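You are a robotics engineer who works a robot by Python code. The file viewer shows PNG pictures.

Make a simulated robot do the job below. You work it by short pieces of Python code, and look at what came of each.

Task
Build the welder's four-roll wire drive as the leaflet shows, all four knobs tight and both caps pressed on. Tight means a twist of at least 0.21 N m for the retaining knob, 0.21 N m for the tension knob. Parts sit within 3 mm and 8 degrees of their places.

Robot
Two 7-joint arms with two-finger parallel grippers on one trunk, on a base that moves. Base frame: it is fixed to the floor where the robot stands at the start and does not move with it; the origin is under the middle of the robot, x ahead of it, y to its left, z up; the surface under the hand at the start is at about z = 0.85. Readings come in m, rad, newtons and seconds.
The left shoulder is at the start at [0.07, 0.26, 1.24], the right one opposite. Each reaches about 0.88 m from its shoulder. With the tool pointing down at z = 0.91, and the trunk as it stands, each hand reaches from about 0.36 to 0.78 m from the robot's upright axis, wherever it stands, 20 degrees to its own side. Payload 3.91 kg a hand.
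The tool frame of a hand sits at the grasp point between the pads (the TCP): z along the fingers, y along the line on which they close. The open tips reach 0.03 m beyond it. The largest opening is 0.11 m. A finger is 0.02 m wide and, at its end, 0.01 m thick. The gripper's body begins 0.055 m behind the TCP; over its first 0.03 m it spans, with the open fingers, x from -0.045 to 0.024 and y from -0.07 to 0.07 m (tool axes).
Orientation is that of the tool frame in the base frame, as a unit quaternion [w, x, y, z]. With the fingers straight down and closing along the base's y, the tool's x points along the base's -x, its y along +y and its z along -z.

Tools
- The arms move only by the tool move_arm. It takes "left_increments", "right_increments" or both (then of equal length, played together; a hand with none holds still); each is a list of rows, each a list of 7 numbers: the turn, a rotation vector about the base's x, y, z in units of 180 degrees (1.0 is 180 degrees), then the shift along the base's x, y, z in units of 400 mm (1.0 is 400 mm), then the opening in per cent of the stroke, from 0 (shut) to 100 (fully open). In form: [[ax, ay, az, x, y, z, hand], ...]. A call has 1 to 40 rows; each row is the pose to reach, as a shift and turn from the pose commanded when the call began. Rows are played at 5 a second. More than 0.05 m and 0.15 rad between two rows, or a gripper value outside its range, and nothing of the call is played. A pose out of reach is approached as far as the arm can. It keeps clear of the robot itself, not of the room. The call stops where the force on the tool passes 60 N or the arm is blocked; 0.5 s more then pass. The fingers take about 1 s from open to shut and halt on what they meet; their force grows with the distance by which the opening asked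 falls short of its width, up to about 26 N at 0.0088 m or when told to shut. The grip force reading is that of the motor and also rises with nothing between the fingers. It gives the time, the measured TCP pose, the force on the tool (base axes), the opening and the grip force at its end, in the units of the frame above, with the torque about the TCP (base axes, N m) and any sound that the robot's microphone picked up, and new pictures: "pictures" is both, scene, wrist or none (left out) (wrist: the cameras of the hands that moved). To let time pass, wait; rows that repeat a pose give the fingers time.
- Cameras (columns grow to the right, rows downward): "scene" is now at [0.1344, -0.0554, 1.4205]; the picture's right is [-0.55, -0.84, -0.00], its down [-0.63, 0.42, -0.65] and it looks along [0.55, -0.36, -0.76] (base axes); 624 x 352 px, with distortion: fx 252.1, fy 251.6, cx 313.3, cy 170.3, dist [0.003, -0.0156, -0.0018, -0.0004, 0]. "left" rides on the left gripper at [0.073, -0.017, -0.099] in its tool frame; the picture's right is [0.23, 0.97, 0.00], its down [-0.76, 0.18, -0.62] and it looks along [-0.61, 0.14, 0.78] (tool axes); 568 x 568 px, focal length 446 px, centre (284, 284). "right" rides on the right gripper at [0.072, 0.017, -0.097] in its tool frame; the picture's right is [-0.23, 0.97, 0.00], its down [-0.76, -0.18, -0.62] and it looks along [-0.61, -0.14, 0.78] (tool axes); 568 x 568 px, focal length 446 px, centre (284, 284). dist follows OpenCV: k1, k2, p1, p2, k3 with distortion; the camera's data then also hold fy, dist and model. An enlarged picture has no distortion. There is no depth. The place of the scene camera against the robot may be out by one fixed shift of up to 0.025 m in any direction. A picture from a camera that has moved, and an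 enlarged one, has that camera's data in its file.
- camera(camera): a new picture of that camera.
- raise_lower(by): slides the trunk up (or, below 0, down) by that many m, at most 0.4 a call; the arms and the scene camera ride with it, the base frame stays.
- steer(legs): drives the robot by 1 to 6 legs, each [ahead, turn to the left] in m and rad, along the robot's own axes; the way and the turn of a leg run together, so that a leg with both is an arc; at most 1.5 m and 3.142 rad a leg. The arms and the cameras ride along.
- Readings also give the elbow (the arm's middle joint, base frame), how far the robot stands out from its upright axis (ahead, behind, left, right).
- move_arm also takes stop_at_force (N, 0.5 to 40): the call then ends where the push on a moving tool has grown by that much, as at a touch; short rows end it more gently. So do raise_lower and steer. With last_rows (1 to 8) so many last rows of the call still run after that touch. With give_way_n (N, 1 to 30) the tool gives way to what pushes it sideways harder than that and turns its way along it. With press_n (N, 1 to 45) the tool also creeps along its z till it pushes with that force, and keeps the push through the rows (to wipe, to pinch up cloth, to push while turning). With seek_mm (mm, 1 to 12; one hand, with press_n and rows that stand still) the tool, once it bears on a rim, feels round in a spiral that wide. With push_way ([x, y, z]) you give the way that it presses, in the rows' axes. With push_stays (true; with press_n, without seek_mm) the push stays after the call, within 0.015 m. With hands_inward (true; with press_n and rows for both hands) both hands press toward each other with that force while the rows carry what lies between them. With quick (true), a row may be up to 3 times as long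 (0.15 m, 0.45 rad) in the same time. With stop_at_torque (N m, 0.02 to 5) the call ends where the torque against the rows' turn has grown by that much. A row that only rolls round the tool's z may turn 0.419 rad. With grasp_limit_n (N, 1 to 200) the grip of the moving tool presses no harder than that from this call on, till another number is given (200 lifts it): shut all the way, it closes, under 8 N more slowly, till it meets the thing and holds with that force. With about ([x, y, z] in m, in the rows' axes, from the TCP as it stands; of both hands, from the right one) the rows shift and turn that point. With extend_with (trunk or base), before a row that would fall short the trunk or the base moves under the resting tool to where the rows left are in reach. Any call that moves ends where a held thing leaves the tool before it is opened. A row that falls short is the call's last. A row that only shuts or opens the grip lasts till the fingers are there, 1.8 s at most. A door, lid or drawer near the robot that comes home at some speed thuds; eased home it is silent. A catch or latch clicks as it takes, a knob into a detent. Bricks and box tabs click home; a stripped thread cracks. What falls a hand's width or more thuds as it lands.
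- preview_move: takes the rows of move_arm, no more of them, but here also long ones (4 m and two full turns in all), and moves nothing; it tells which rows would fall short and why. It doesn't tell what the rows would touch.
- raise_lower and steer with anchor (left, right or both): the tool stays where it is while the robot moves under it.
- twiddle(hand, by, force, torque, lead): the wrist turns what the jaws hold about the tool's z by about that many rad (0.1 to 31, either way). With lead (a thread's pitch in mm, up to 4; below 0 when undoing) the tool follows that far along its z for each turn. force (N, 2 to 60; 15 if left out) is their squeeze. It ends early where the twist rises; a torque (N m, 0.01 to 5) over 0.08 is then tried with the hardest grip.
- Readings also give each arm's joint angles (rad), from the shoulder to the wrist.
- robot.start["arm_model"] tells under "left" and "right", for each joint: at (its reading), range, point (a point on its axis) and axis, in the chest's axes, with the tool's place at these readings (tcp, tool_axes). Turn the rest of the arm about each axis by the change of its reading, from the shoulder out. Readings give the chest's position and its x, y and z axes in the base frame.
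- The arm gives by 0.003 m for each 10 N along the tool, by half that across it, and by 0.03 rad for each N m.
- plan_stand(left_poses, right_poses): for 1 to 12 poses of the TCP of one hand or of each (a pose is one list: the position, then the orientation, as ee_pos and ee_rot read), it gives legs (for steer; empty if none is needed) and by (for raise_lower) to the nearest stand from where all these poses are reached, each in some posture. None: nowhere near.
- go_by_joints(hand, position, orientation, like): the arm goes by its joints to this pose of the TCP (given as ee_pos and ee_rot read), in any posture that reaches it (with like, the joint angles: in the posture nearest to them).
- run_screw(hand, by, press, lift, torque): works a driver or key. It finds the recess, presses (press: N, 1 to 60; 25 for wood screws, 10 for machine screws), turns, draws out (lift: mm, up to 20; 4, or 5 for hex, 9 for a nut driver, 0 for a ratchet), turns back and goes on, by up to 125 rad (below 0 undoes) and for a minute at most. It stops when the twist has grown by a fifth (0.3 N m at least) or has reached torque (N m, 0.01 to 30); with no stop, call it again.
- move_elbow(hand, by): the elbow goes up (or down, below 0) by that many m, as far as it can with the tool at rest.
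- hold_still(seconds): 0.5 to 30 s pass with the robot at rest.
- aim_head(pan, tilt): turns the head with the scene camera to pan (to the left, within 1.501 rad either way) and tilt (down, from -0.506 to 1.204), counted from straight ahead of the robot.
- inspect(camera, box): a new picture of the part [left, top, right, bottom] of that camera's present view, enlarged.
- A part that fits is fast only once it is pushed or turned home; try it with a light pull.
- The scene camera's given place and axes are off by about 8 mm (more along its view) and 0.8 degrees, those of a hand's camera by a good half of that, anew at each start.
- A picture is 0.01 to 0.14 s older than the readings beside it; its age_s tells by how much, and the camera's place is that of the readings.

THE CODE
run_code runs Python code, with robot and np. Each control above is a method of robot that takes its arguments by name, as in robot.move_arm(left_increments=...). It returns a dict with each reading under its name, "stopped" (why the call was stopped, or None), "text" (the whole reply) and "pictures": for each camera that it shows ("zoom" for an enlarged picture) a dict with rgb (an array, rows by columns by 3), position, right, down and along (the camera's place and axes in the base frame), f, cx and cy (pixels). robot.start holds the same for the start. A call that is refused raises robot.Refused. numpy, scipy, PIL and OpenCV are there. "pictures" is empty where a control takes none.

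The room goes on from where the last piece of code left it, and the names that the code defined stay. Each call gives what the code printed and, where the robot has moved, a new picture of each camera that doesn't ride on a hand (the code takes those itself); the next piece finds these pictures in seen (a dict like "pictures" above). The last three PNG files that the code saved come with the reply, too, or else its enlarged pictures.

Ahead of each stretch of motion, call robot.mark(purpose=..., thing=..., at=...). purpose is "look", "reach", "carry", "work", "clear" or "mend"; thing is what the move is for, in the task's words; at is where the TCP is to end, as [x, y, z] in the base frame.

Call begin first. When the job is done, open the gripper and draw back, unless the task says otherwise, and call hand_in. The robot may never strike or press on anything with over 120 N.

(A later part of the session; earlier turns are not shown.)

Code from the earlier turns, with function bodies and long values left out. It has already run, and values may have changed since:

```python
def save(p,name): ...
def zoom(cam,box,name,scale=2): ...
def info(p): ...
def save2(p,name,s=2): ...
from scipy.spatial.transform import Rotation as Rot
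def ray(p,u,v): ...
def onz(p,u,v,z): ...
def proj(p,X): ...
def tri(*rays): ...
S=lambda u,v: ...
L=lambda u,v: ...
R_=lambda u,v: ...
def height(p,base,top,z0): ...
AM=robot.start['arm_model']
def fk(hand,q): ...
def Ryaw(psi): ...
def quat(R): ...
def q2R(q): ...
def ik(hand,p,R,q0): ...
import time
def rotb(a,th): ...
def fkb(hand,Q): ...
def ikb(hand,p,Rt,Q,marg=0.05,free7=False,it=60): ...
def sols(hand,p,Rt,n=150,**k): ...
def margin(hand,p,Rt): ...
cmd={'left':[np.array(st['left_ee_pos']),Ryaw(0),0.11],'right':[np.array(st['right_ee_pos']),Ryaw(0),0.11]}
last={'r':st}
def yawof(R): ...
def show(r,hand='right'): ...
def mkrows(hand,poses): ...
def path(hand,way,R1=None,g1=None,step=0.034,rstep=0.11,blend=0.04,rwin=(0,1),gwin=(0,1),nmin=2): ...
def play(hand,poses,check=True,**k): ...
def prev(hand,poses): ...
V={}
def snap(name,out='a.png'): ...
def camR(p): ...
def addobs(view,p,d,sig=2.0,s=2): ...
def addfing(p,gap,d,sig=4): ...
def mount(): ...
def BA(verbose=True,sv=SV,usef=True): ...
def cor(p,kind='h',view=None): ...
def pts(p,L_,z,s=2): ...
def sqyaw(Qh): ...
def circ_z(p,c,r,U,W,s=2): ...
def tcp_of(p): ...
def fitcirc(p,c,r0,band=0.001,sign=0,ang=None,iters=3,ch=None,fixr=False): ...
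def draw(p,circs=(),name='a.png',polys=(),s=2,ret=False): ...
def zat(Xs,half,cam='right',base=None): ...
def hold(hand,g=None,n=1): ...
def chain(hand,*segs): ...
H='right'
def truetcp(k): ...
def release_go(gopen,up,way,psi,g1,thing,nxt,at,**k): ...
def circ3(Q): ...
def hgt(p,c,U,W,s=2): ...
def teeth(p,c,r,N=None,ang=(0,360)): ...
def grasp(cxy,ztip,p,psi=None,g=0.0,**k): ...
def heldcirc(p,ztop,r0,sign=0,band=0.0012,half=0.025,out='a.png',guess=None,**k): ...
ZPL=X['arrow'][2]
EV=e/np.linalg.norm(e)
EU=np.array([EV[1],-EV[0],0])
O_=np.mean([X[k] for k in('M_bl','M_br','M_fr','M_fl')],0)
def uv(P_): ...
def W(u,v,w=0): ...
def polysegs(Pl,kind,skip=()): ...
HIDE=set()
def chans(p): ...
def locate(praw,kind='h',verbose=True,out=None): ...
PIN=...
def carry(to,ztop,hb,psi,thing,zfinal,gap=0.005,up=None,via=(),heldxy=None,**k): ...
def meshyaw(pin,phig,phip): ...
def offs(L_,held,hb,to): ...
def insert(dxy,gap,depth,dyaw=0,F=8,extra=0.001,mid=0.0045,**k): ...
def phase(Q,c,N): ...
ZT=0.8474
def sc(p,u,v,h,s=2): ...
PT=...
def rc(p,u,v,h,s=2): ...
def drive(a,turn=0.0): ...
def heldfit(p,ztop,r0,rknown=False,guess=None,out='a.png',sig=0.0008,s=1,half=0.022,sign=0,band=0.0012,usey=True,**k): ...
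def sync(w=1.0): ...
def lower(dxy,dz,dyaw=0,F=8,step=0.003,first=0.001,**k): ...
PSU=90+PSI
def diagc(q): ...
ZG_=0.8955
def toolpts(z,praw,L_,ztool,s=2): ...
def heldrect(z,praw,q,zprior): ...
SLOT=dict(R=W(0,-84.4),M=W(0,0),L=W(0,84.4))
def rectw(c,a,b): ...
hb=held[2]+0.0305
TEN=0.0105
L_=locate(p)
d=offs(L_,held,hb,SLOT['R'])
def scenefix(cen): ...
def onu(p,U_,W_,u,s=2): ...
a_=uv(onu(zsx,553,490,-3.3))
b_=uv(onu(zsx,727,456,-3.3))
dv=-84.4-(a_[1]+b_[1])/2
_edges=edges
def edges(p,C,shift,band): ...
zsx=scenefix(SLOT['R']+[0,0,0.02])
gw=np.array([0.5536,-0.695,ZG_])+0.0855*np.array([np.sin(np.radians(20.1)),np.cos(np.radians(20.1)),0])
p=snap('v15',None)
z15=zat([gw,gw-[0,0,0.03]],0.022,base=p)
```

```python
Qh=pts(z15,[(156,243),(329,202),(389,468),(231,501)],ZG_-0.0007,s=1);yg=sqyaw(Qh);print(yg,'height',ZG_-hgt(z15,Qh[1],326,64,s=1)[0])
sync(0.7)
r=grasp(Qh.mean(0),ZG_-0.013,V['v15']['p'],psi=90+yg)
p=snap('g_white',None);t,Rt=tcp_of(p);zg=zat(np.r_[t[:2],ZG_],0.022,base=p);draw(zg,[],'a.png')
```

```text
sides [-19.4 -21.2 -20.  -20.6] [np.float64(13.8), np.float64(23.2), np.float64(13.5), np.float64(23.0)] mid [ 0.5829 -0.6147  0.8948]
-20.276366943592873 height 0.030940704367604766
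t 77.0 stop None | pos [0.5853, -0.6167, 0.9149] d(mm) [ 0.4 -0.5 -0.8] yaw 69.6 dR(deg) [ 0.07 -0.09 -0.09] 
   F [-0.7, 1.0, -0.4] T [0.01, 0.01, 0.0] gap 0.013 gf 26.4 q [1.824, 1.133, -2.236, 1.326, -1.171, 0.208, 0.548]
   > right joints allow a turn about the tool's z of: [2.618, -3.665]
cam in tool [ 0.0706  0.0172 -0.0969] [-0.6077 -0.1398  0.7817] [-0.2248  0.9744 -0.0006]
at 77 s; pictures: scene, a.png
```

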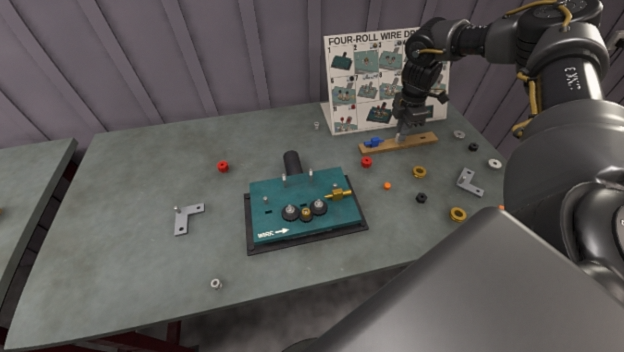

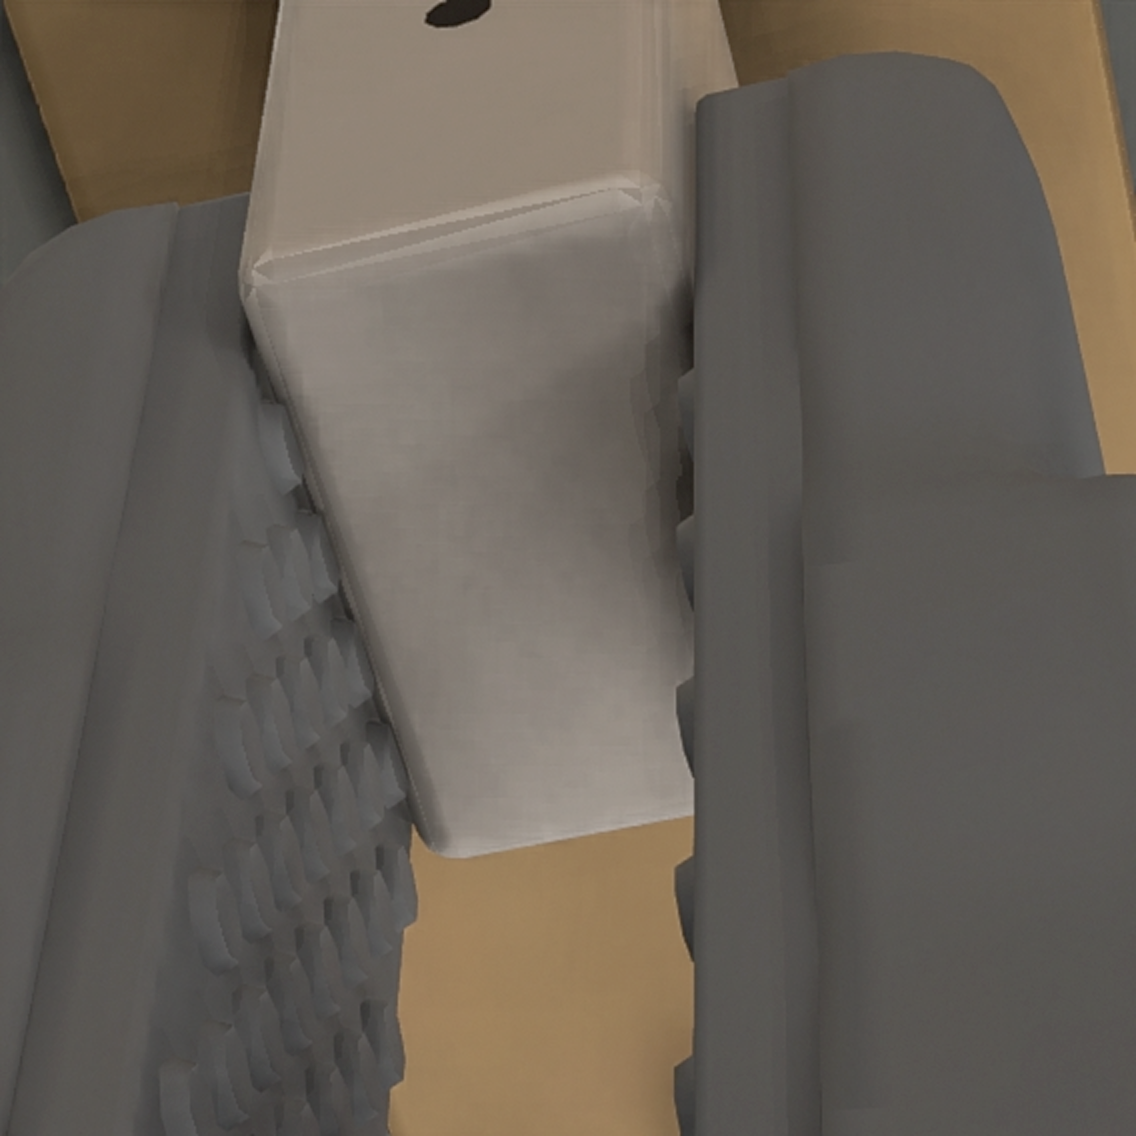

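```python
zpr=(t[2]+last['r']['right_ee_pos'][2])/2-ZG_
held=heldrect(zg,p,[(280,297),(632,222),(458,848)],zpr);held[1]=0
hb=held[2]+0.0305
cmd[H][0]=(t+np.array(last['r']['right_ee_pos']))/2
r=carry(SLOT['M'],ZPL,hb,PSU,'white middle guide',ZPL,gap=0.0155,up=1.02,blend=0.04)
def guidecheck(k,name):
    global L_,d,zsx,p
    p=snap(name,None);L_=locate(p,out='a.png');d=offs(L_,held,hb,SLOT[k]);print('uv',1000*d@EU,1000*d@EV)
    zsx=scenefix(SLOT[k]+[0,0,0.02]);ft=L_['t']+L_['R']@np.r_[held[:2],hb]
    draw(zsx,[],'b.png',polys=[rectw(SLOT[k],0.004,0.00845),rectw(ft,0.0067,0.0117),rectw(ft-[0,0,TEN],0.0036,0.0081),rectw(ft+[0,0,0.0305],0.0067,0.0117)])
guidecheck('M','v16')
```

```text
z by y 22.4 prior 19.0 corners [[11.57, -5.45, 21.05], [11.67, 5.93, 21.05], [-10.39, -5.42, 21.05]] mid [ 0.64  0.25 21.05]
19 rows; preview: every row is in reach
t 81.0 stop None | pos [0.5305, -0.2214, 0.9683] d(mm) [-1.  -0.1 -1.8] yaw 69.2 dR(deg) [-0.07  0.09 -0.23] 
   F [-0.6, 0.1, 0.0] T [-0.04, 0.02, 0.02] gap 0.013 gf 26.0 q [1.887, 0.546, -2.056, 2.232, -1.161, 0.023, 1.983]
   > right joints allow a turn about the tool's z of: [1.047, -4.887]
cam in tool [ 0.0705  0.0146 -0.0982] [-0.6067 -0.1449  0.7816] [-0.227   0.9739  0.0043]
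locate rot [ 0.06 -0.06  0.  ] shift [-0.46 -0.6   0.32] sd [0.2  0.21 0.15] n 159 med|r| 0.09 ['arrow', 'plate0', 'plate2', 'sM']
target - part foot (mm) [ -0.94   0.31 -14.61]  true-cmd [ 0.8 -0.3 -0.9]
uv -0.990290990202763 -0.04263415579586451
locate rot [-0.21 -0.14  0.19] shift [-1.69  1.26 -2.49] sd [0.36 0.37 0.29] n 370 med|r| 0.28 ['arrow', 'plate0', 'plate1', 'plate2', 'plate3', 'sLt', 'sM']
at 81 s; pictures: scene, a.png, b.png
```

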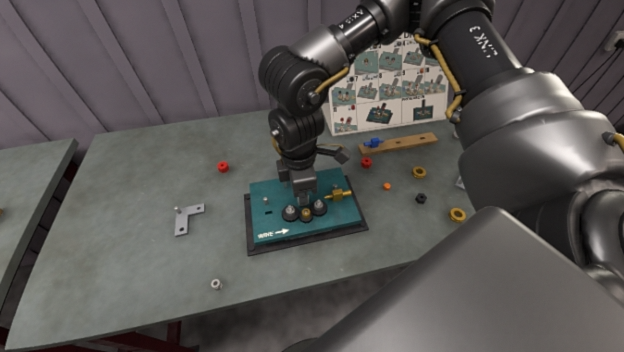

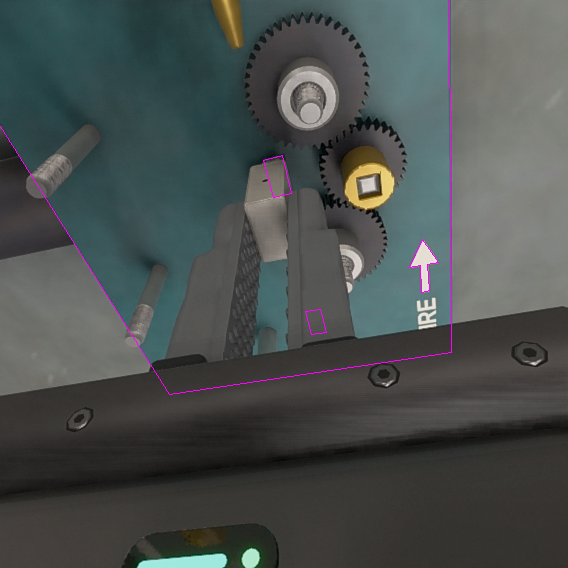

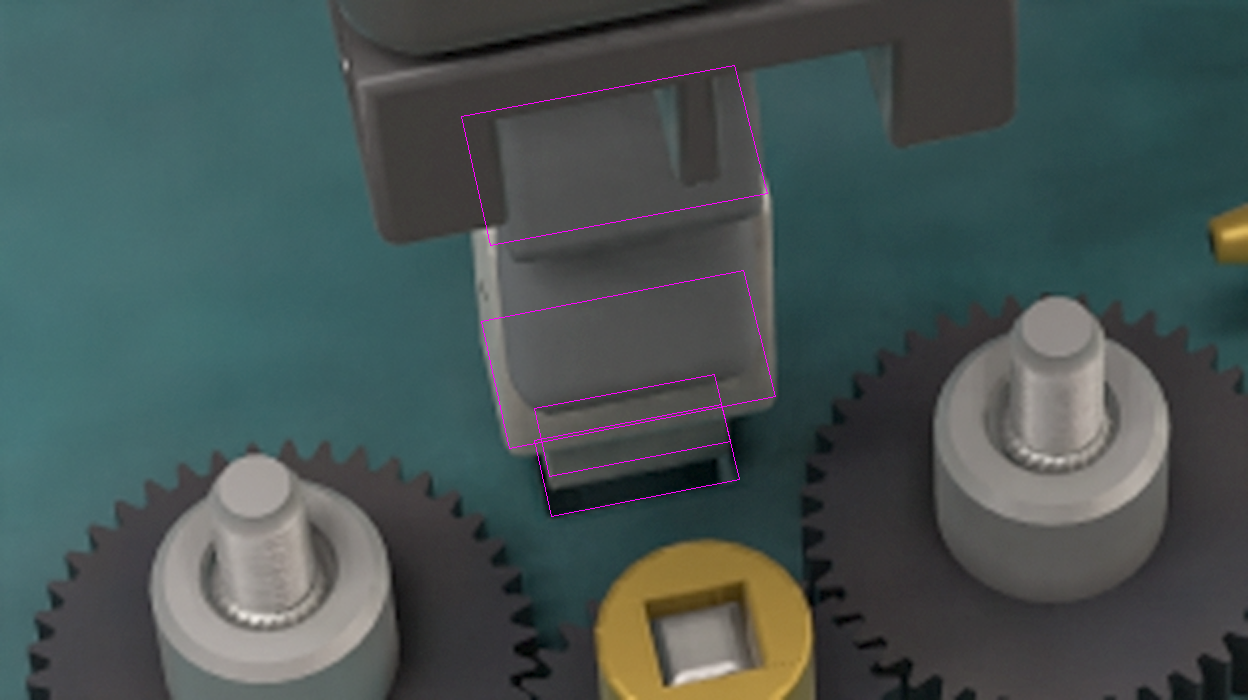

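```python
cmd[H][0]=L_['t'].copy()
r=insert((-0.7*EU+0.1*EV)/1000,0.0035,0.0105,mid=0.002)
print('foot over plate',1000*(r['right_ee_pos'][2]-hb-ZPL))
zsx=scenefix(SLOT['M']+[0,0,0.02]);draw(zsx,[],'b.png',polys=[rectw(SLOT['M'],0.0067,0.0117)],s=1)
```

```text
t 83.0 stop None | pos [0.5296, -0.2212, 0.9568] d(mm) [-2.   0.   2.6] yaw 69.2 dR(deg) [-0.25 -0.04 -0.23] 
   F [1.4, -1.5, 5.9] T [-0.12, -0.01, 0.0] gap 0.013 gf 26.0 q [1.854, 0.539, -2.065, 2.225, -1.157, -0.012, 1.983]
   > right joints allow a turn about the tool's z of: [1.047, -4.887]
foot over plate 2.233210451001777
locate rot [-0.21 -0.13  0.19] shift [-1.48  1.3  -2.59] sd [0.36 0.37 0.29] n 342 med|r| 0.28 ['arrow', 'plate0', 'plate1', 'plate2', 'plate3', 'sLt']
at 83 s; pictures: scene, b.png
```

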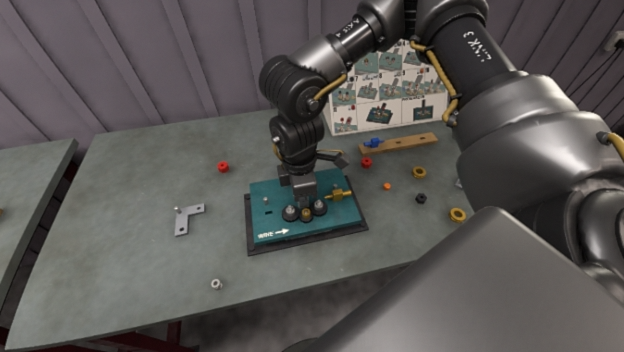

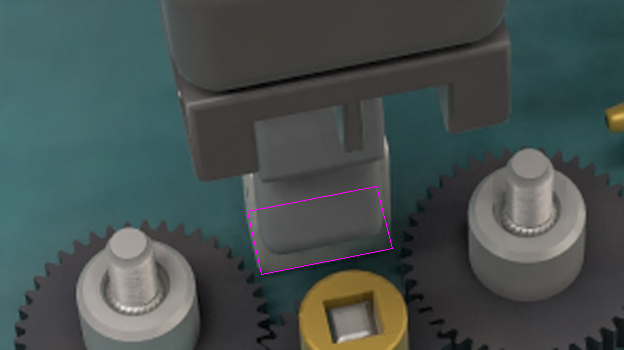

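```python
sync(0.6)
gb=np.array([0.5829,-0.6147,ZG_])+0.0855*np.array([np.sin(np.radians(20.1)),np.cos(np.radians(20.1)),0])
r=release_go(0.020,1.005,[[*gb[:2],1.005],[*gb[:2],0.96]],69.8,0.032,'white middle guide','blue inlet guide',[*gb[:2],0.917])
p=snap('v17',None)
z17=zat([gb,gb-[0,0,0.03]],0.022,base=p);draw(z17,[],'a.png',s=1)
```

```text
t 84.2 stop None | pos [0.5298, -0.2212, 0.9567] d(mm) [-0.6  0.   0.9] yaw 69.4 dR(deg) [0.15 0.02 0.07] 
   F [-0.5, -0.6, 0.5] T [-0.02, 0.0, 0.0] gap 0.0198 gf 0.2 q [1.854, 0.541, -2.063, 2.224, -1.155, -0.009, 1.977]
   > right joints allow a turn about the tool's z of: [1.047, -4.887]
14 rows; preview: every row is in reach
t 87.4 stop None | pos [0.6125, -0.5356, 0.9598] d(mm) [ 0.2 -1.2 -0.2] yaw 70.0 dR(deg) [ 0.13 -0.19  0.16] 
   F [0.5, 0.6, 1.2] T [-0.01, -0.02, 0.0] gap 0.0319 gf 0.0 q [1.946, 1.03, -2.264, 1.515, -1.211, 0.211, 0.801]
   > right joints allow a turn about the tool's z of: [2.269, -3.84]
cam in tool [ 0.0697  0.0163 -0.0972] [-0.6071 -0.1409  0.782 ] [-0.226   0.9742 -0.0001]
at 87 s; pictures: scene, a.png
```

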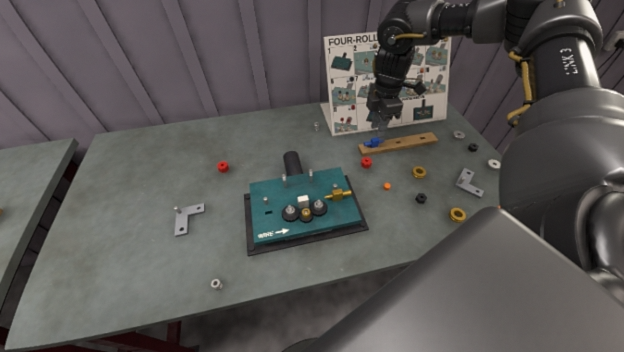

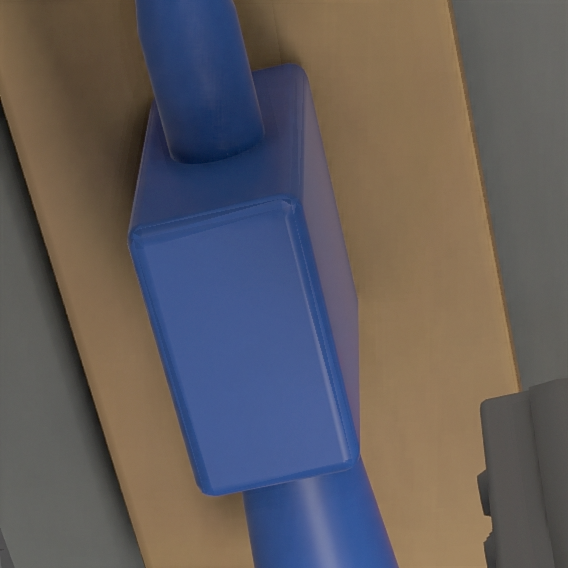

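```python
Qh=pts(z17,[(127,237),(301,196),(361,464),(202,498)],0.894,s=1);yg=sqyaw(Qh);print(yg)
sync(0.5)
r=grasp(Qh.mean(0),0.8845,V['v17']['p'],psi=90+yg)
p=snap('g_blue',None);t,Rt=tcp_of(p);zg=zat(np.r_[t[:2],ZG_],0.022,base=p);draw(zg,[],'a.png')
```

```text
sides [-19.3 -21.1 -19.4 -20.4] [np.float64(13.8), np.float64(23.2), np.float64(13.6), np.float64(23.1)] mid [ 0.6141 -0.5356  0.894 ]
-20.06610264818054
t 88.8 stop None | pos [0.6142, -0.5359, 0.9161] d(mm) [ 0.5  0.9 -1.7] yaw 70.0 dR(deg) [ 0.32 -0.06  0.12] 
   F [-0.2, 0.4, 0.7] T [-0.01, 0.0, 0.0] gap 0.0129 gf 25.9 q [1.824, 1.025, -2.224, 1.471, -1.148, 0.175, 0.784]
   > right joints allow a turn about the tool's z of: [2.269, -3.84]
cam in tool [ 0.0714  0.0158 -0.0982] [-0.605  -0.1416  0.7835] [-0.2271  0.9739  0.0006]
at 89 s; pictures: scene, a.png
```

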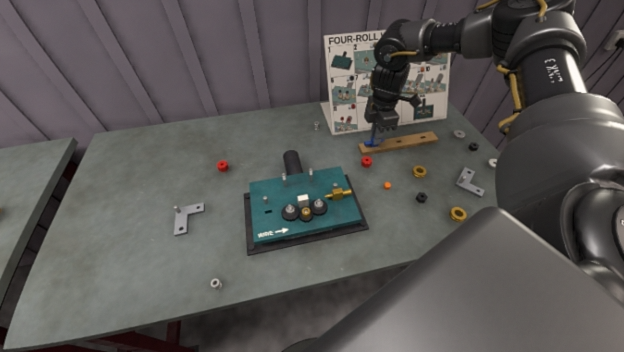

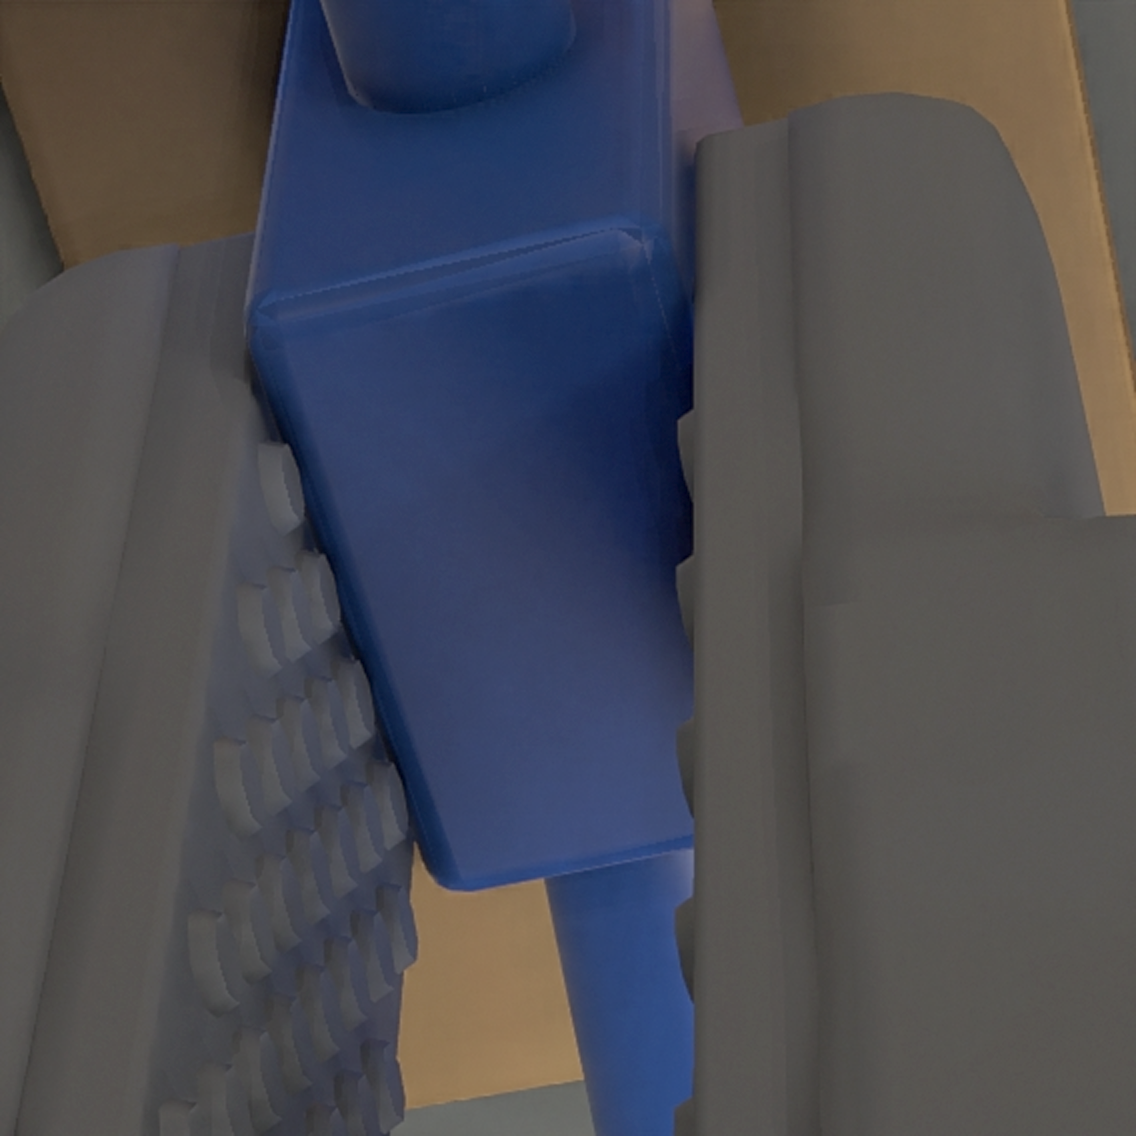

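```python
zpr=(t[2]+last['r']['right_ee_pos'][2])/2-0.894
held=heldrect(zg,p,[(286,340),(630,265),(462,876)],zpr);held[1]=0
hb=held[2]+0.0305
cmd[H][0]=(t+np.array(last['r']['right_ee_pos']))/2
r=carry(SLOT['L'],ZPL,hb,PSU+0.15,'blue inlet guide',ZPL,gap=0.0155,up=1.033,blend=0.045)
guidecheck('L','v18')
```

```text
z by y 22.1 prior 22.2 corners [[10.75, -5.62, 22.16], [10.91, 5.61, 22.16], [-10.79, -5.49, 22.16]] mid [ 0.06  0.06 22.16]
20 rows; preview: every row is in reach
t 93.0 stop None | pos [0.56, -0.142, 0.9717] d(mm) [-0.9  0.8  0.5] yaw 69.6 dR(deg) [ 0.   -0.    0.04] 
   F [-0.5, -0.6, 0.6] T [0.02, 0.0, 0.01] gap 0.0129 gf 26.2 q [1.859, 0.33, -2.002, 2.058, -1.15, 0.089, 2.04]
   > right joints allow a turn about the tool's z of: [0.873, -5.061]
cam in tool [ 0.0711  0.0162 -0.0972] [-0.6066 -0.1443  0.7818] [-0.2293  0.9733  0.0017]
locate rot [-0.1  -0.02  0.02] shift [-0.05 -0.49  0.54] sd [0.18 0.17 0.12] n 182 med|r| 0.1 ['arrow', 'plate0', 'plate2', 'plate3', 'sLt']
target - part foot (mm) [  0.53  -0.37 -15.96]  true-cmd [-0.6  0.4  0.5]
uv 0.6239116860349024 -0.15606218428613314
locate rot [-0.2  -0.02  0.21] shift [-0.64  1.08 -2.01] sd [0.32 0.41 0.31] n 311 med|r| 0.23 ['arrow', 'plate0', 'plate1', 'plate2', 'plate3', 'sLt']
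at 93 s; pictures: scene, a.png, b.png
```

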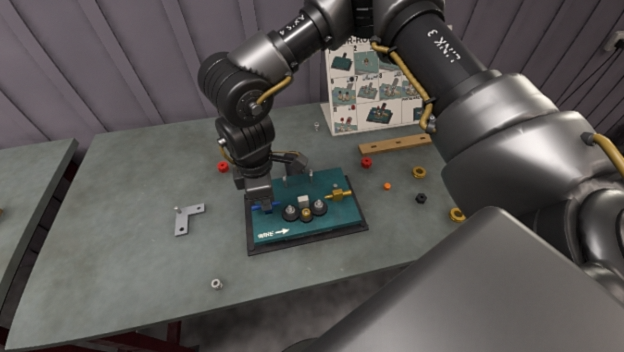

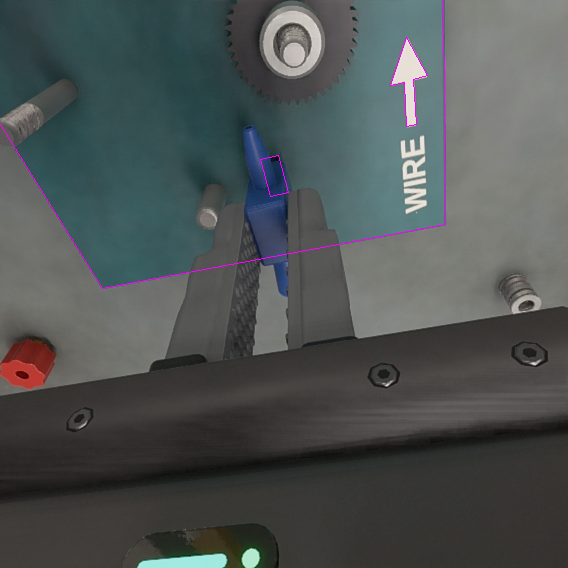

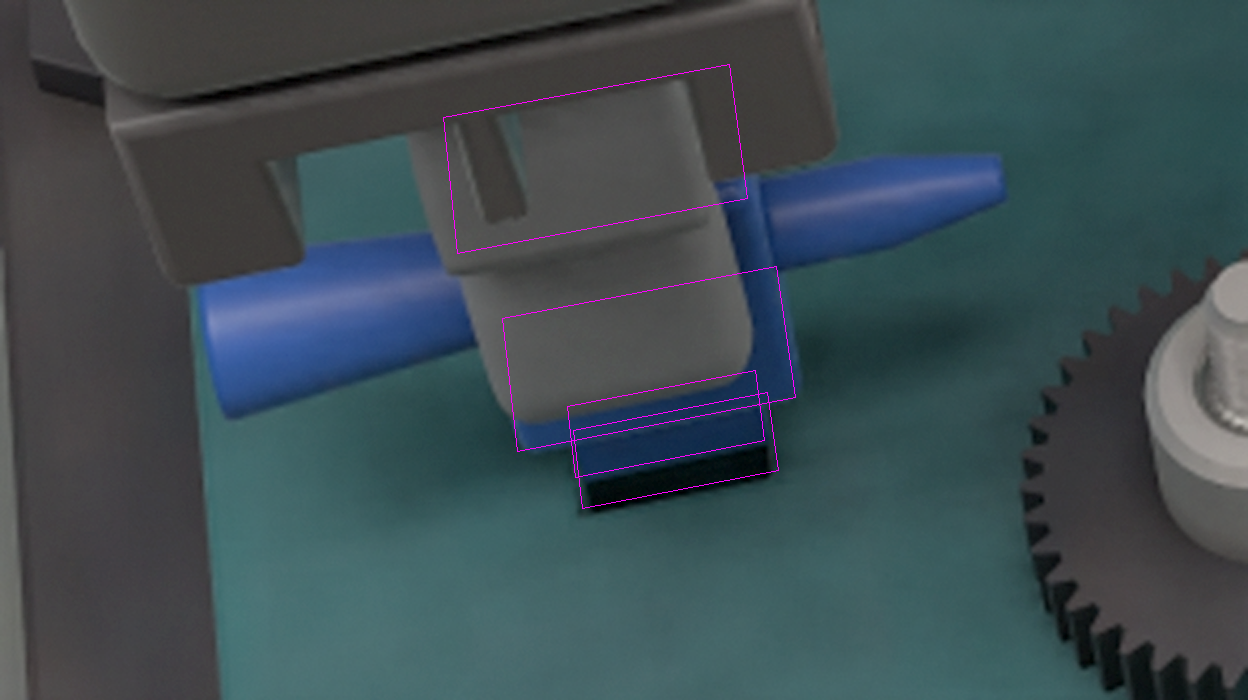

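```python
cmd[H][0]=L_['t'].copy()
r=insert((0.6*EU+0.1*EV)/1000,0.0052,0.0105,mid=0.002)
print('foot over plate',1000*(r['right_ee_pos'][2]-hb-ZPL))
zsx=scenefix(SLOT['L']+[0,0,0.02]);draw(zsx,[],'b.png',polys=[rectw(SLOT['L'],0.0067,0.0117)],s=1)
```

```text
t 95.2 stop None | pos [0.561, -0.1416, 0.9556] d(mm) [0.1 0.9 0.7] yaw 69.6 dR(deg) [ 0.22 -0.12  0.04] 
   F [1.6, 2.3, 0.2] T [0.11, -0.06, 0.0] gap 0.0129 gf 25.9 q [1.824, 0.328, -2.014, 2.046, -1.141, 0.052, 2.028]
   > right joints allow a turn about the tool's z of: [0.873, -5.061]
foot over plate -0.0786606523688338
locate rot [-0.23 -0.03  0.22] shift [-0.62  1.38 -2.31] sd [0.33 0.41 0.31] n 276 med|r| 0.19 ['arrow', 'plate0', 'plate1', 'plate2', 'plate3', 'sLt']
at 95 s; pictures: scene, b.png
```

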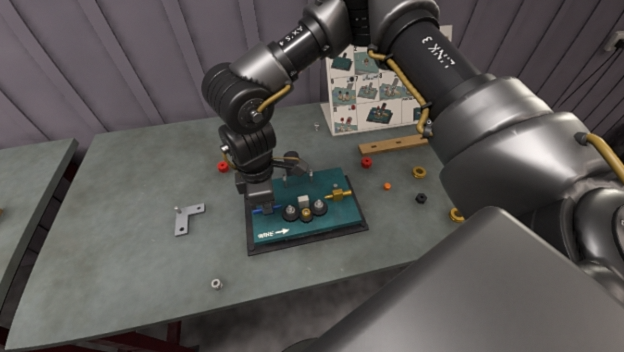

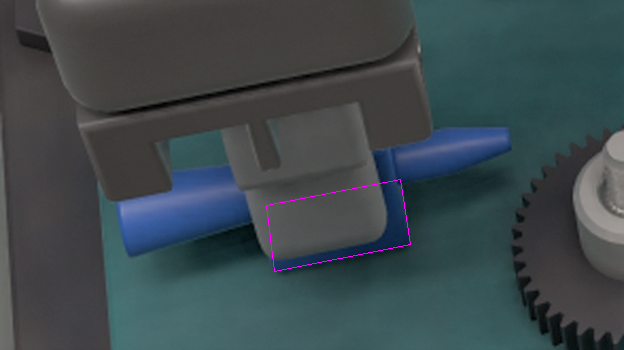

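```python
HIDE|={'sM','sLt','sRt'}
sync(0.5)
c_=np.r_[PT['roll1'][:2],ZT+0.014]
r=release_go(0.020,1.015,[[0.49,-0.42,1.015],[*c_[:2],0.985],[*c_[:2],0.935]],70,0.052,'blue inlet guide','drive roll',[*c_[:2],0.884])
p=snap('v19',None)
z19=zat(c_,0.028,base=p);c,r_,q_=fitcirc(z19,c_,0.0105,band=0.003);print(c,r_,q_);c2_,r2_,q2_=fitcirc(z19,c,0.018,band=0.0012);print(c2_,r2_,q2_);draw(z19,[(c,r_),(c2_,r2_)],'a.png')
zsx=zat([W(0,-124),W(0,124)],0.03,cam='scene');draw(zsx,[],'b.png',s=1)
```

```text
t 95.7 stop None | pos [0.5592, -0.1424, 0.9551] d(mm) [-1.7 -0.4 -0.2] yaw 69.5 dR(deg) [ 0.11 -0.06 -0.14] 
   F [-0.2, -0.2, -0.4] T [-0.01, 0.0, -0.03] gap 0.02 gf 0.2 q [1.824, 0.33, -2.014, 2.047, -1.141, 0.052, 2.028]
   > right joints allow a turn about the tool's z of: [0.873, -5.061]
18 rows; preview: every row is in reach
t 99.8 stop None | pos [0.4652, -0.5795, 0.9358] d(mm) [-0.4 -1.7  0.8] yaw 70.1 dR(deg) [-0.01  0.41  0.05] 
   F [0.7, -0.5, -0.3] T [-0.01, -0.03, -0.01] gap 0.0518 gf 0.0 q [2.288, 1.452, -2.506, 1.878, -1.34, 0.009, 0.733]
   > right joints allow a turn about the tool's z of: [2.269, -3.665]
cam in tool [ 0.0713  0.0164 -0.097 ] [-0.6077 -0.142   0.7815] [-0.2252  0.9743  0.002 ]
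[ 0.4639 -0.5783  0.8614] 0.010810290798358303 0.7666666666666667
[ 0.4639 -0.5782  0.8614] 0.0178059255516685 1.0
at 100 s; pictures: scene, a.png, b.png
```

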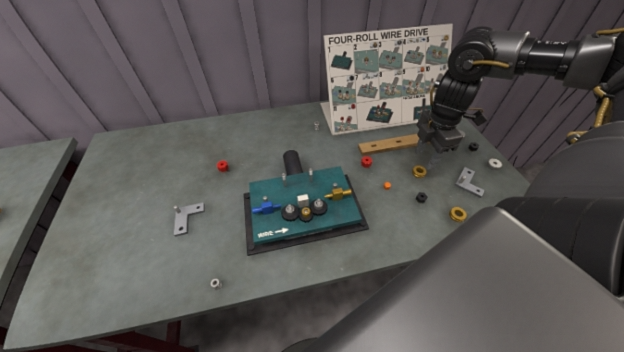

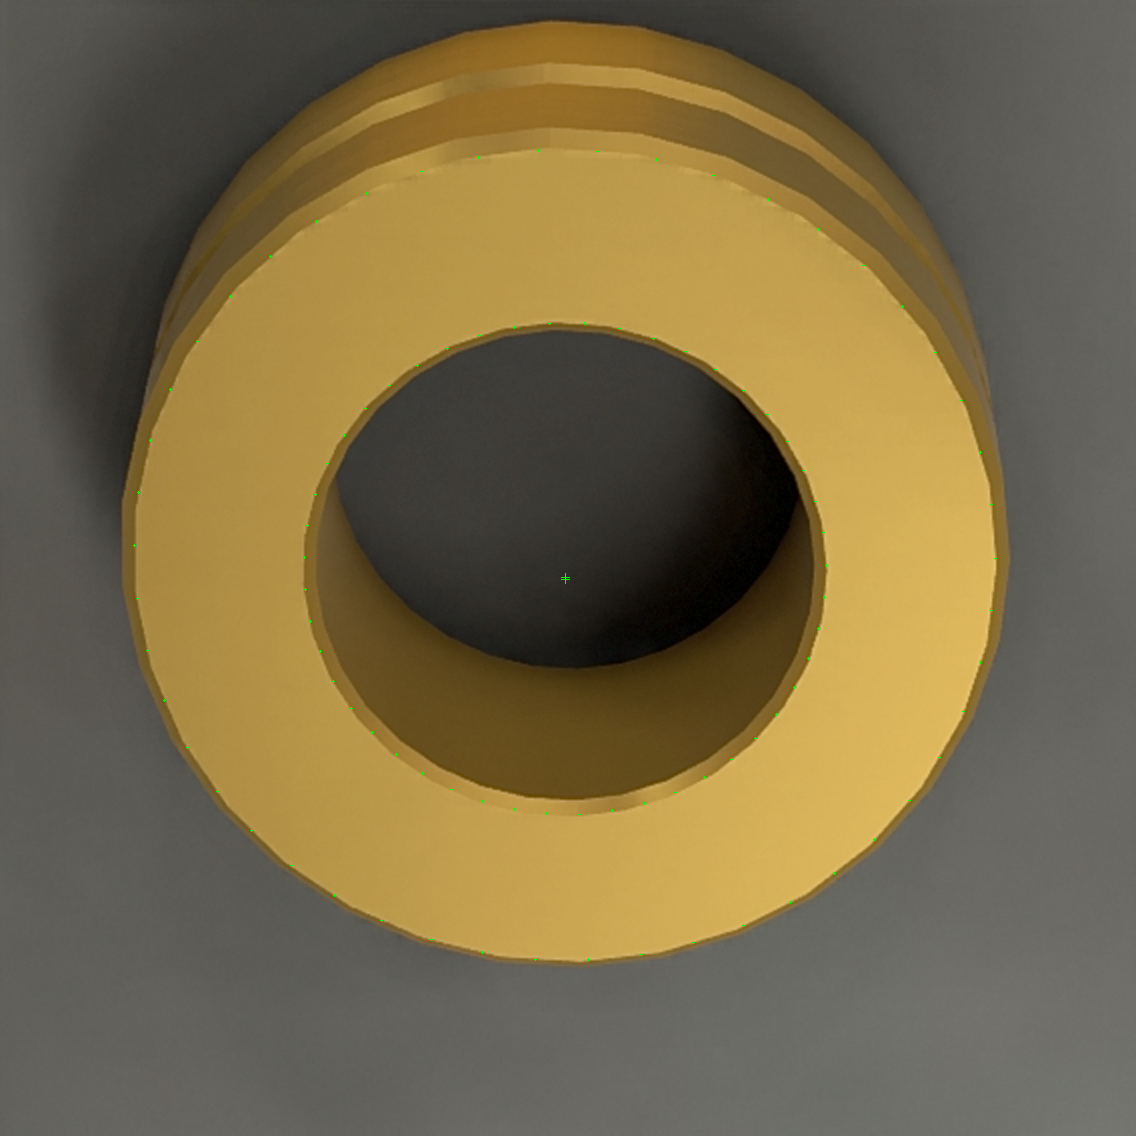

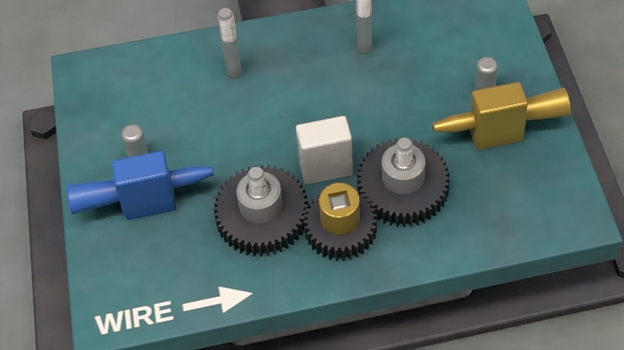

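```python
print('foot z',circ_z(z19,c,0.0183,560,21),circ_z(z19,c,0.01035,565,668))
HR=0.8614-circ_z(z19,c,0.0183,560,21)[0]+0.0005;print(HR)
sync(0.5)
r=grasp(c2_,ZT+0.0035,V['v19']['p'],psi=70)
p=snap('g_r1',None)
held,zg=heldfit(p,ZT+HR,0.0108,sign=-1,half=0.026,rknown=True)
hb=held[2]+HR
```

```text
foot z [0.8478] [0.848  0.8917]
0.014100000000000057
t 102.4 stop None | pos [0.4638, -0.579, 0.8831] d(mm) [-0.4 -1.3 -0.6] yaw 70.0 dR(deg) [-0.19 -0.13  0.05] 
   F [0.4, 0.1, -0.8] T [-0.01, 0.01, 0.0] gap 0.0349 gf 26.0 q [2.04, 1.436, -2.429, 1.843, -1.176, -0.047, 0.714]
   > right joints allow a turn about the tool's z of: [2.269, -3.665]
cam in tool [ 0.0706  0.0157 -0.0968] [-0.607  -0.1369  0.7829] [-0.2237  0.9746 -0.0031]
held (mm) [-1.86  0.01 24.34] z by prior/y/r [np.float64(21.1), np.float64(24.4), np.float64(25.5)] r 10.7 q 0.74
at 102 s; pictures: scene, a.png
```

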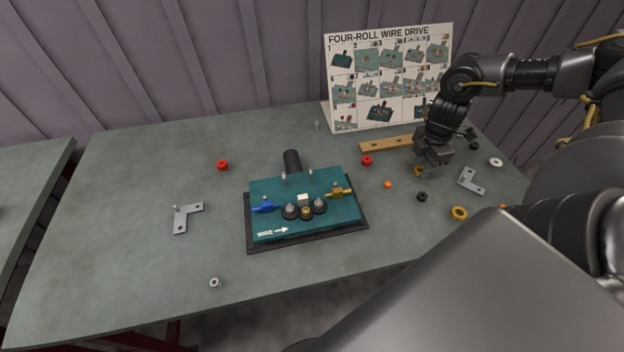

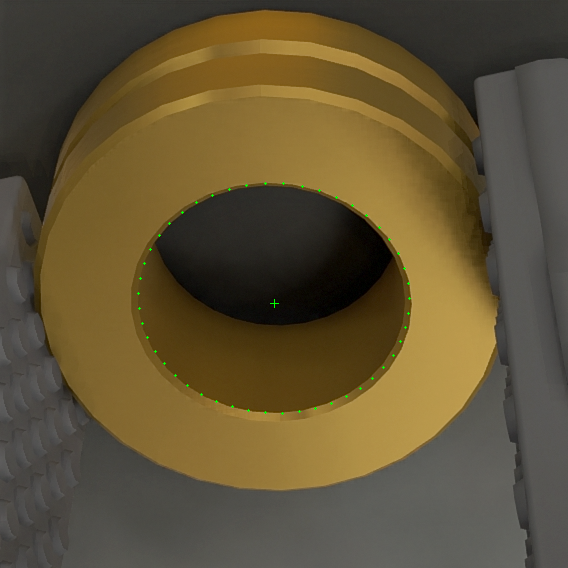

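```python
held,zg=heldfit(p,ZT+HR,0.0178,sign=1,half=0.026,rknown=True,band=0.0007,out=None)
hb=held[2]+HR
t,Rt=tcp_of(p);cmd[H][0]=(t+np.array(last['r']['right_ee_pos']))/2
r=carry(PIN['sL'],PIN['sL'][2],hb,70,'drive roll',ZPL+0.01,gap=-0.0,up=1.005,blend=0.045,heldxy=np.array([held[0]/2,0]))
p=snap('v20',None);L_=locate(p,out='b.png')
held,zg=heldfit(p,0,0.0178,sign=1,half=0.026,rknown=True,band=0.0007,guess=held);hb=held[2]+HR
d=offs(L_,held,hb,W(-18.86,33.9,23))
```

```text
held (mm) [-0.52  0.16 21.48] z by prior/y/r [np.float64(21.1), np.float64(22.4), np.float64(21.4)] r 17.81 q 0.81
19 rows; preview: right hand would fall short: row 5 (row 5: joint 3, 5 at its end (1 is at the shoulder); short by 0.033 m and 0.0 rad; another posture of the arm reaches the last pose; with extend_with the robot looks for a place from which the rows are in reach)
cam in tool [ 0.0706  0.0157 -0.0968] [-0.607  -0.1369  0.7829] [-0.2237  0.9746 -0.0031]
few edges 0
held (mm) [-0.52  0.19 21.51] z by prior/y/r [np.float64(21.5), np.float64(22.5), np.float64(21.3)] r 17.82 q 0.7
Traceback (most recent call last):
  File "code71", line 7, in <module>
    d=offs(L_,held,hb,W(-18.86,33.9,23))
  File "code37", line 29, in offs
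    bot=L_['t']+L_['R']@np.r_[held[:2],hb];d=np.array(to)-bot;print('target - part foot (mm)',np.round(1000*d,2),' true-cmd',np.round(1000*(L_['t']-cmd[H][0]),1));return d
        ~~^^^^^
TypeError: 'NoneType' object is not subscriptable
at 102 s; pictures: scene, a.png
```

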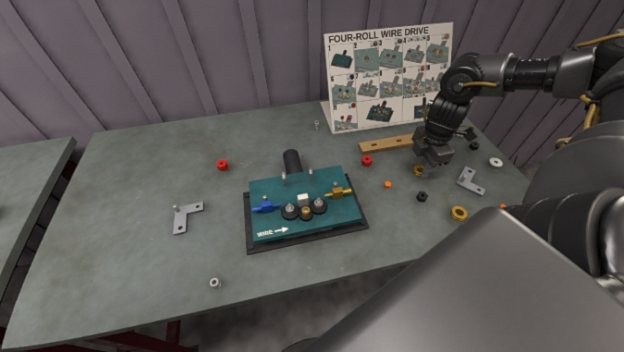

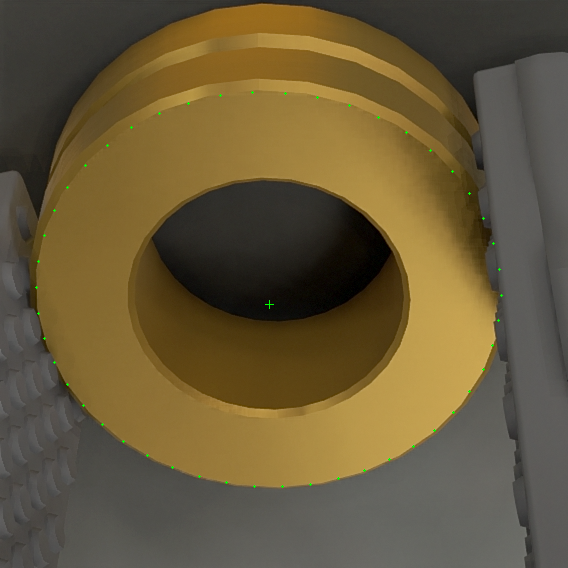

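```python
def marginA(p,Rt=None,q2max=1.5):
    Q=np.array([[q1,q2,q3,1.7,-1.1,0,0] for q1,q2 in((1.6,0.4),(1.8,1.0),(1.8,1.4)) for q3 in np.linspace(-2.5,-1.7,5)])
    Q,ok,el=ikb('right',np.array(p),Ryaw(100),Q,free7=True,marg=0.03,it=25);ok&=(Q[:,1]<q2max)&(Q[:,2]<0)
    if not ok.any(): return -1
    rg=np.array(AM['right']['range']);Q=Q[ok];m=np.minimum(Q-rg[:,0],rg[:,1]-Q)[:,:6];m[:,3]=np.minimum((Q[:,3]-0.25),rg[3,1]-Q[:,3]);return m.min(1).max()
names=['roll1','roll2','knob1','knob2','armA_in','proll1','proll2','cap1','cap2','red1']
print(names+['sR'])
for bx,tz in[(0.11,1.24),(0.11,1.32),(0.11,1.38),(0.06,1.24),(0.06,1.32),(0.0,1.24),(0.0,1.3)]:
    for z in(0.883,0.94):
        print(bx,tz,z,np.round([marginA([PT[k][0]-bx,PT[k][1],z-tz]) for k in names]+[marginA([0.50-bx,-0.247,z+0.07-tz])],2))
```

```text
['roll1', 'roll2', 'knob1', 'knob2', 'armA_in', 'proll1', 'proll2', 'cap1', 'cap2', 'red1', 'sR']
0.11 1.24 0.883 [ 0.3  -1.   -1.    0.34 -1.   -1.    0.06  0.32 -1.    0.36  0.18]
0.11 1.24 0.94 [ 0.12 -1.   -1.    0.16 -1.   -1.   -1.    0.23 -1.    0.29  0.13]
0.11 1.32 0.883 [ 0.52 -1.    0.48  0.45 -1.    0.46 -0.15  0.49 -1.    0.49  0.31]
0.11 1.32 0.94 [ 0.37 -1.    0.23  0.41 -1.   -1.    0.06  0.37 -1.    0.4   0.21]
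0.11 1.38 0.883 [ 0.65  0.03  0.63  0.3   0.5   0.4  -1.    0.58 -1.    0.57  0.42]
0.11 1.38 0.94 [ 0.52 -1.    0.49  0.44 -1.    0.46 -1.    0.49 -1.    0.49  0.31]
0.06 1.24 0.883 [ 0.32 -1.    0.3   0.33 -1.    0.32 -1.    0.34 -1.    0.37  0.37]
0.06 1.24 0.94 [ 0.21 -1.    0.15  0.22 -1.    0.1  -1.    0.27 -1.    0.31  0.31]
0.06 1.32 0.883 [ 0.51 -1.    0.51  0.22  0.18  0.53 -1.    0.48 -1.    0.48  0.4 ]
0.06 1.32 0.94 [ 0.39 -1.    0.36  0.31 -1.    0.4  -1.    0.38 -1.    0.41  0.39]
0.0 1.24 0.883 [ 0.36 -1.    0.32 -1.    0.3   0.35 -1.    0.36 -1.    0.37  0.36]
0.0 1.24 0.94 [ 0.26 -1.    0.23 -1.    0.1   0.2  -1.    0.3  -1.    0.33  0.29]
0.0 1.3 0.883 [ 0.46  0.47  0.45 -1.    0.48  0.43 -1.    0.46 -1.    0.45  0.4 ]
0.0 1.3 0.94 [ 0.36 -1.    0.32 -1.    0.31  0.36 -1.    0.36 -1.    0.37  0.37]
at 102 s; pictures: none, as the robot has not moved
```

```python
def marginsA(Ps,q2max=1.42):
    seeds=np.array([[q1,q2,q3,1.6,-1.1,0,0] for q1,q2 in((1.6,0.3),(1.8,1.2)) for q3 in(-2.45,-2.15,-1.85)]);n=len(seeds)
    Q,ok,el=ikb('right',np.repeat(np.array(Ps),n,0),Ryaw(100),np.tile(seeds,(len(Ps),1)),free7=True,marg=0.03,it=20);ok&=(Q[:,1]<q2max)&(Q[:,2]<0)
    rg=np.array(AM['right']['range']);m=np.minimum(Q-rg[:,0],rg[:,1]-Q)[:,:6];m[:,3]=np.minimum((Q[:,3]-0.25),rg[3,1]-Q[:,3])
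    return np.where(ok,m.min(1),-1).reshape(-1,n).max(1)
names=['roll2','knob1','knob2','armA_in','proll1','proll2','cap2']
Pw=[[*PT[k][:2],z] for k in names for z in(0.883,0.935)]+[[*W(-19,-34)[:2],1.02],[*W(-19,34)[:2],0.94],[*W(45,34)[:2],0.935],[*W(45,34)[:2],1.01]]
Pb=[[*PT['armB_in'][:2],0.88],[*PT['spring1'][:2],0.89]]
res=[];t=time.time()
for a in(-0.06,-0.03,0,0.03):
  for by in(0,-0.04,-0.08):
    for h in(-10,-20,-30):
      for tz in(1.24,1.30,1.35):
        Rb=Rot.from_euler('z',h,degrees=True).as_matrix();m=marginsA((np.array(Pw+Pb)-[0.11+a,by,tz])@Rb)
        res.append((round(m[:-2].min(),2),round(m[:-2].mean(),2),round(0.11+a,2),by,h,tz,m.round(2)))
res.sort(key=lambda r:(-r[0],-r[1]));print(names)
for r_ in res[:12]: print(*r_)
print(time.time()-t)
```

```text
['roll2', 'knob1', 'knob2', 'armA_in', 'proll1', 'proll2', 'cap2']
0.15 0.39 0.14 -0.08 -20 1.35 [ 0.41  0.28  0.45  0.41  0.51  0.41  0.52  0.41  0.55  0.44  0.15  0.31  0.55  0.45  0.35  0.26  0.26  0.26 -1.   -1.  ]
0.14 0.28 0.11 -0.08 -20 1.24 [ 0.22  0.14  0.37  0.31  0.38  0.29  0.34  0.29  0.36  0.25  0.24  0.27  0.29  0.16  0.33  0.24  0.24  0.26 -1.   -1.  ]
0.09 0.33 0.14 -0.08 -20 1.3 [ 0.28  0.16  0.42  0.31  0.42  0.39  0.41  0.35  0.44  0.37  0.31  0.34  0.46  0.09  0.35  0.25  0.26  0.28 -1.   -1.  ]
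0.07 0.33 0.11 -0.08 -20 1.3 [ 0.35  0.24  0.41  0.36  0.41  0.38  0.41  0.36  0.43  0.38  0.07  0.22  0.44  0.32  0.34  0.25  0.24  0.24 -1.   -1.  ]
-1.0 0.32 0.08 -0.08 -10 1.35 [ 0.44  0.31  0.48  0.43  0.53  0.44  0.56  0.43  0.52  0.47  0.1   0.26  0.24 -1.    0.35  0.38  0.39  0.34 -1.   -1.  ]
-1.0 0.31 0.11 -0.08 -20 1.35 [ 0.47  0.35  0.48  0.41  0.5   0.41  0.53  0.41  0.53  0.43 -1.    0.07  0.57  0.43  0.35  0.24  0.23  0.24 -1.   -1.  ]
-1.0 0.26 0.05 -0.08 -10 1.35 [ 0.5   0.38  0.47  0.44  0.47  0.43  0.54  0.42  0.54  0.46 -1.   -1.    0.53  0.07  0.35  0.37  0.35  0.34 -1.   -1.  ]
-1.0 0.26 0.11 -0.08 -10 1.35 [ 0.38  0.24  0.49  0.37  0.53  0.46  0.56  0.45  0.51  0.47  0.3   0.43 -1.   -1.    0.35  0.38  0.4   0.34 -1.   -1.  ]
-1.0 0.26 0.14 -0.04 -20 1.35 [ 0.5   0.37  0.47  0.43  0.39  0.42  0.53  0.42  0.55  0.44 -1.   -1.    0.54  0.33  0.35  0.33  0.34  0.34 -1.   -1.  ]
-1.0 0.25 0.11 -0.04 -20 1.35 [ 0.5   0.4   0.47  0.43  0.2   0.35  0.54  0.41  0.54  0.43 -1.   -1.    0.56  0.44  0.35  0.31  0.31  0.32 -1.   -1.  ]
-1.0 0.24 0.08 -0.08 -20 1.35 [ 0.48  0.42  0.47  0.41  0.34  0.39  0.51  0.43  0.52  0.42 -1.   -1.    0.54  0.42  0.34  0.21  0.17  0.2  -1.   -1.  ]
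-1.0 0.24 0.14 0 -20 1.35 [ 0.53  0.41  0.49  0.44 -0.01  0.2   0.54  0.43  0.51  0.45 -1.   -1.    0.53  0.33  0.35  0.38  0.4   0.34 -1.   -1.  ]
7.577458143234253
at 102 s; pictures: none, as the robot has not moved
```

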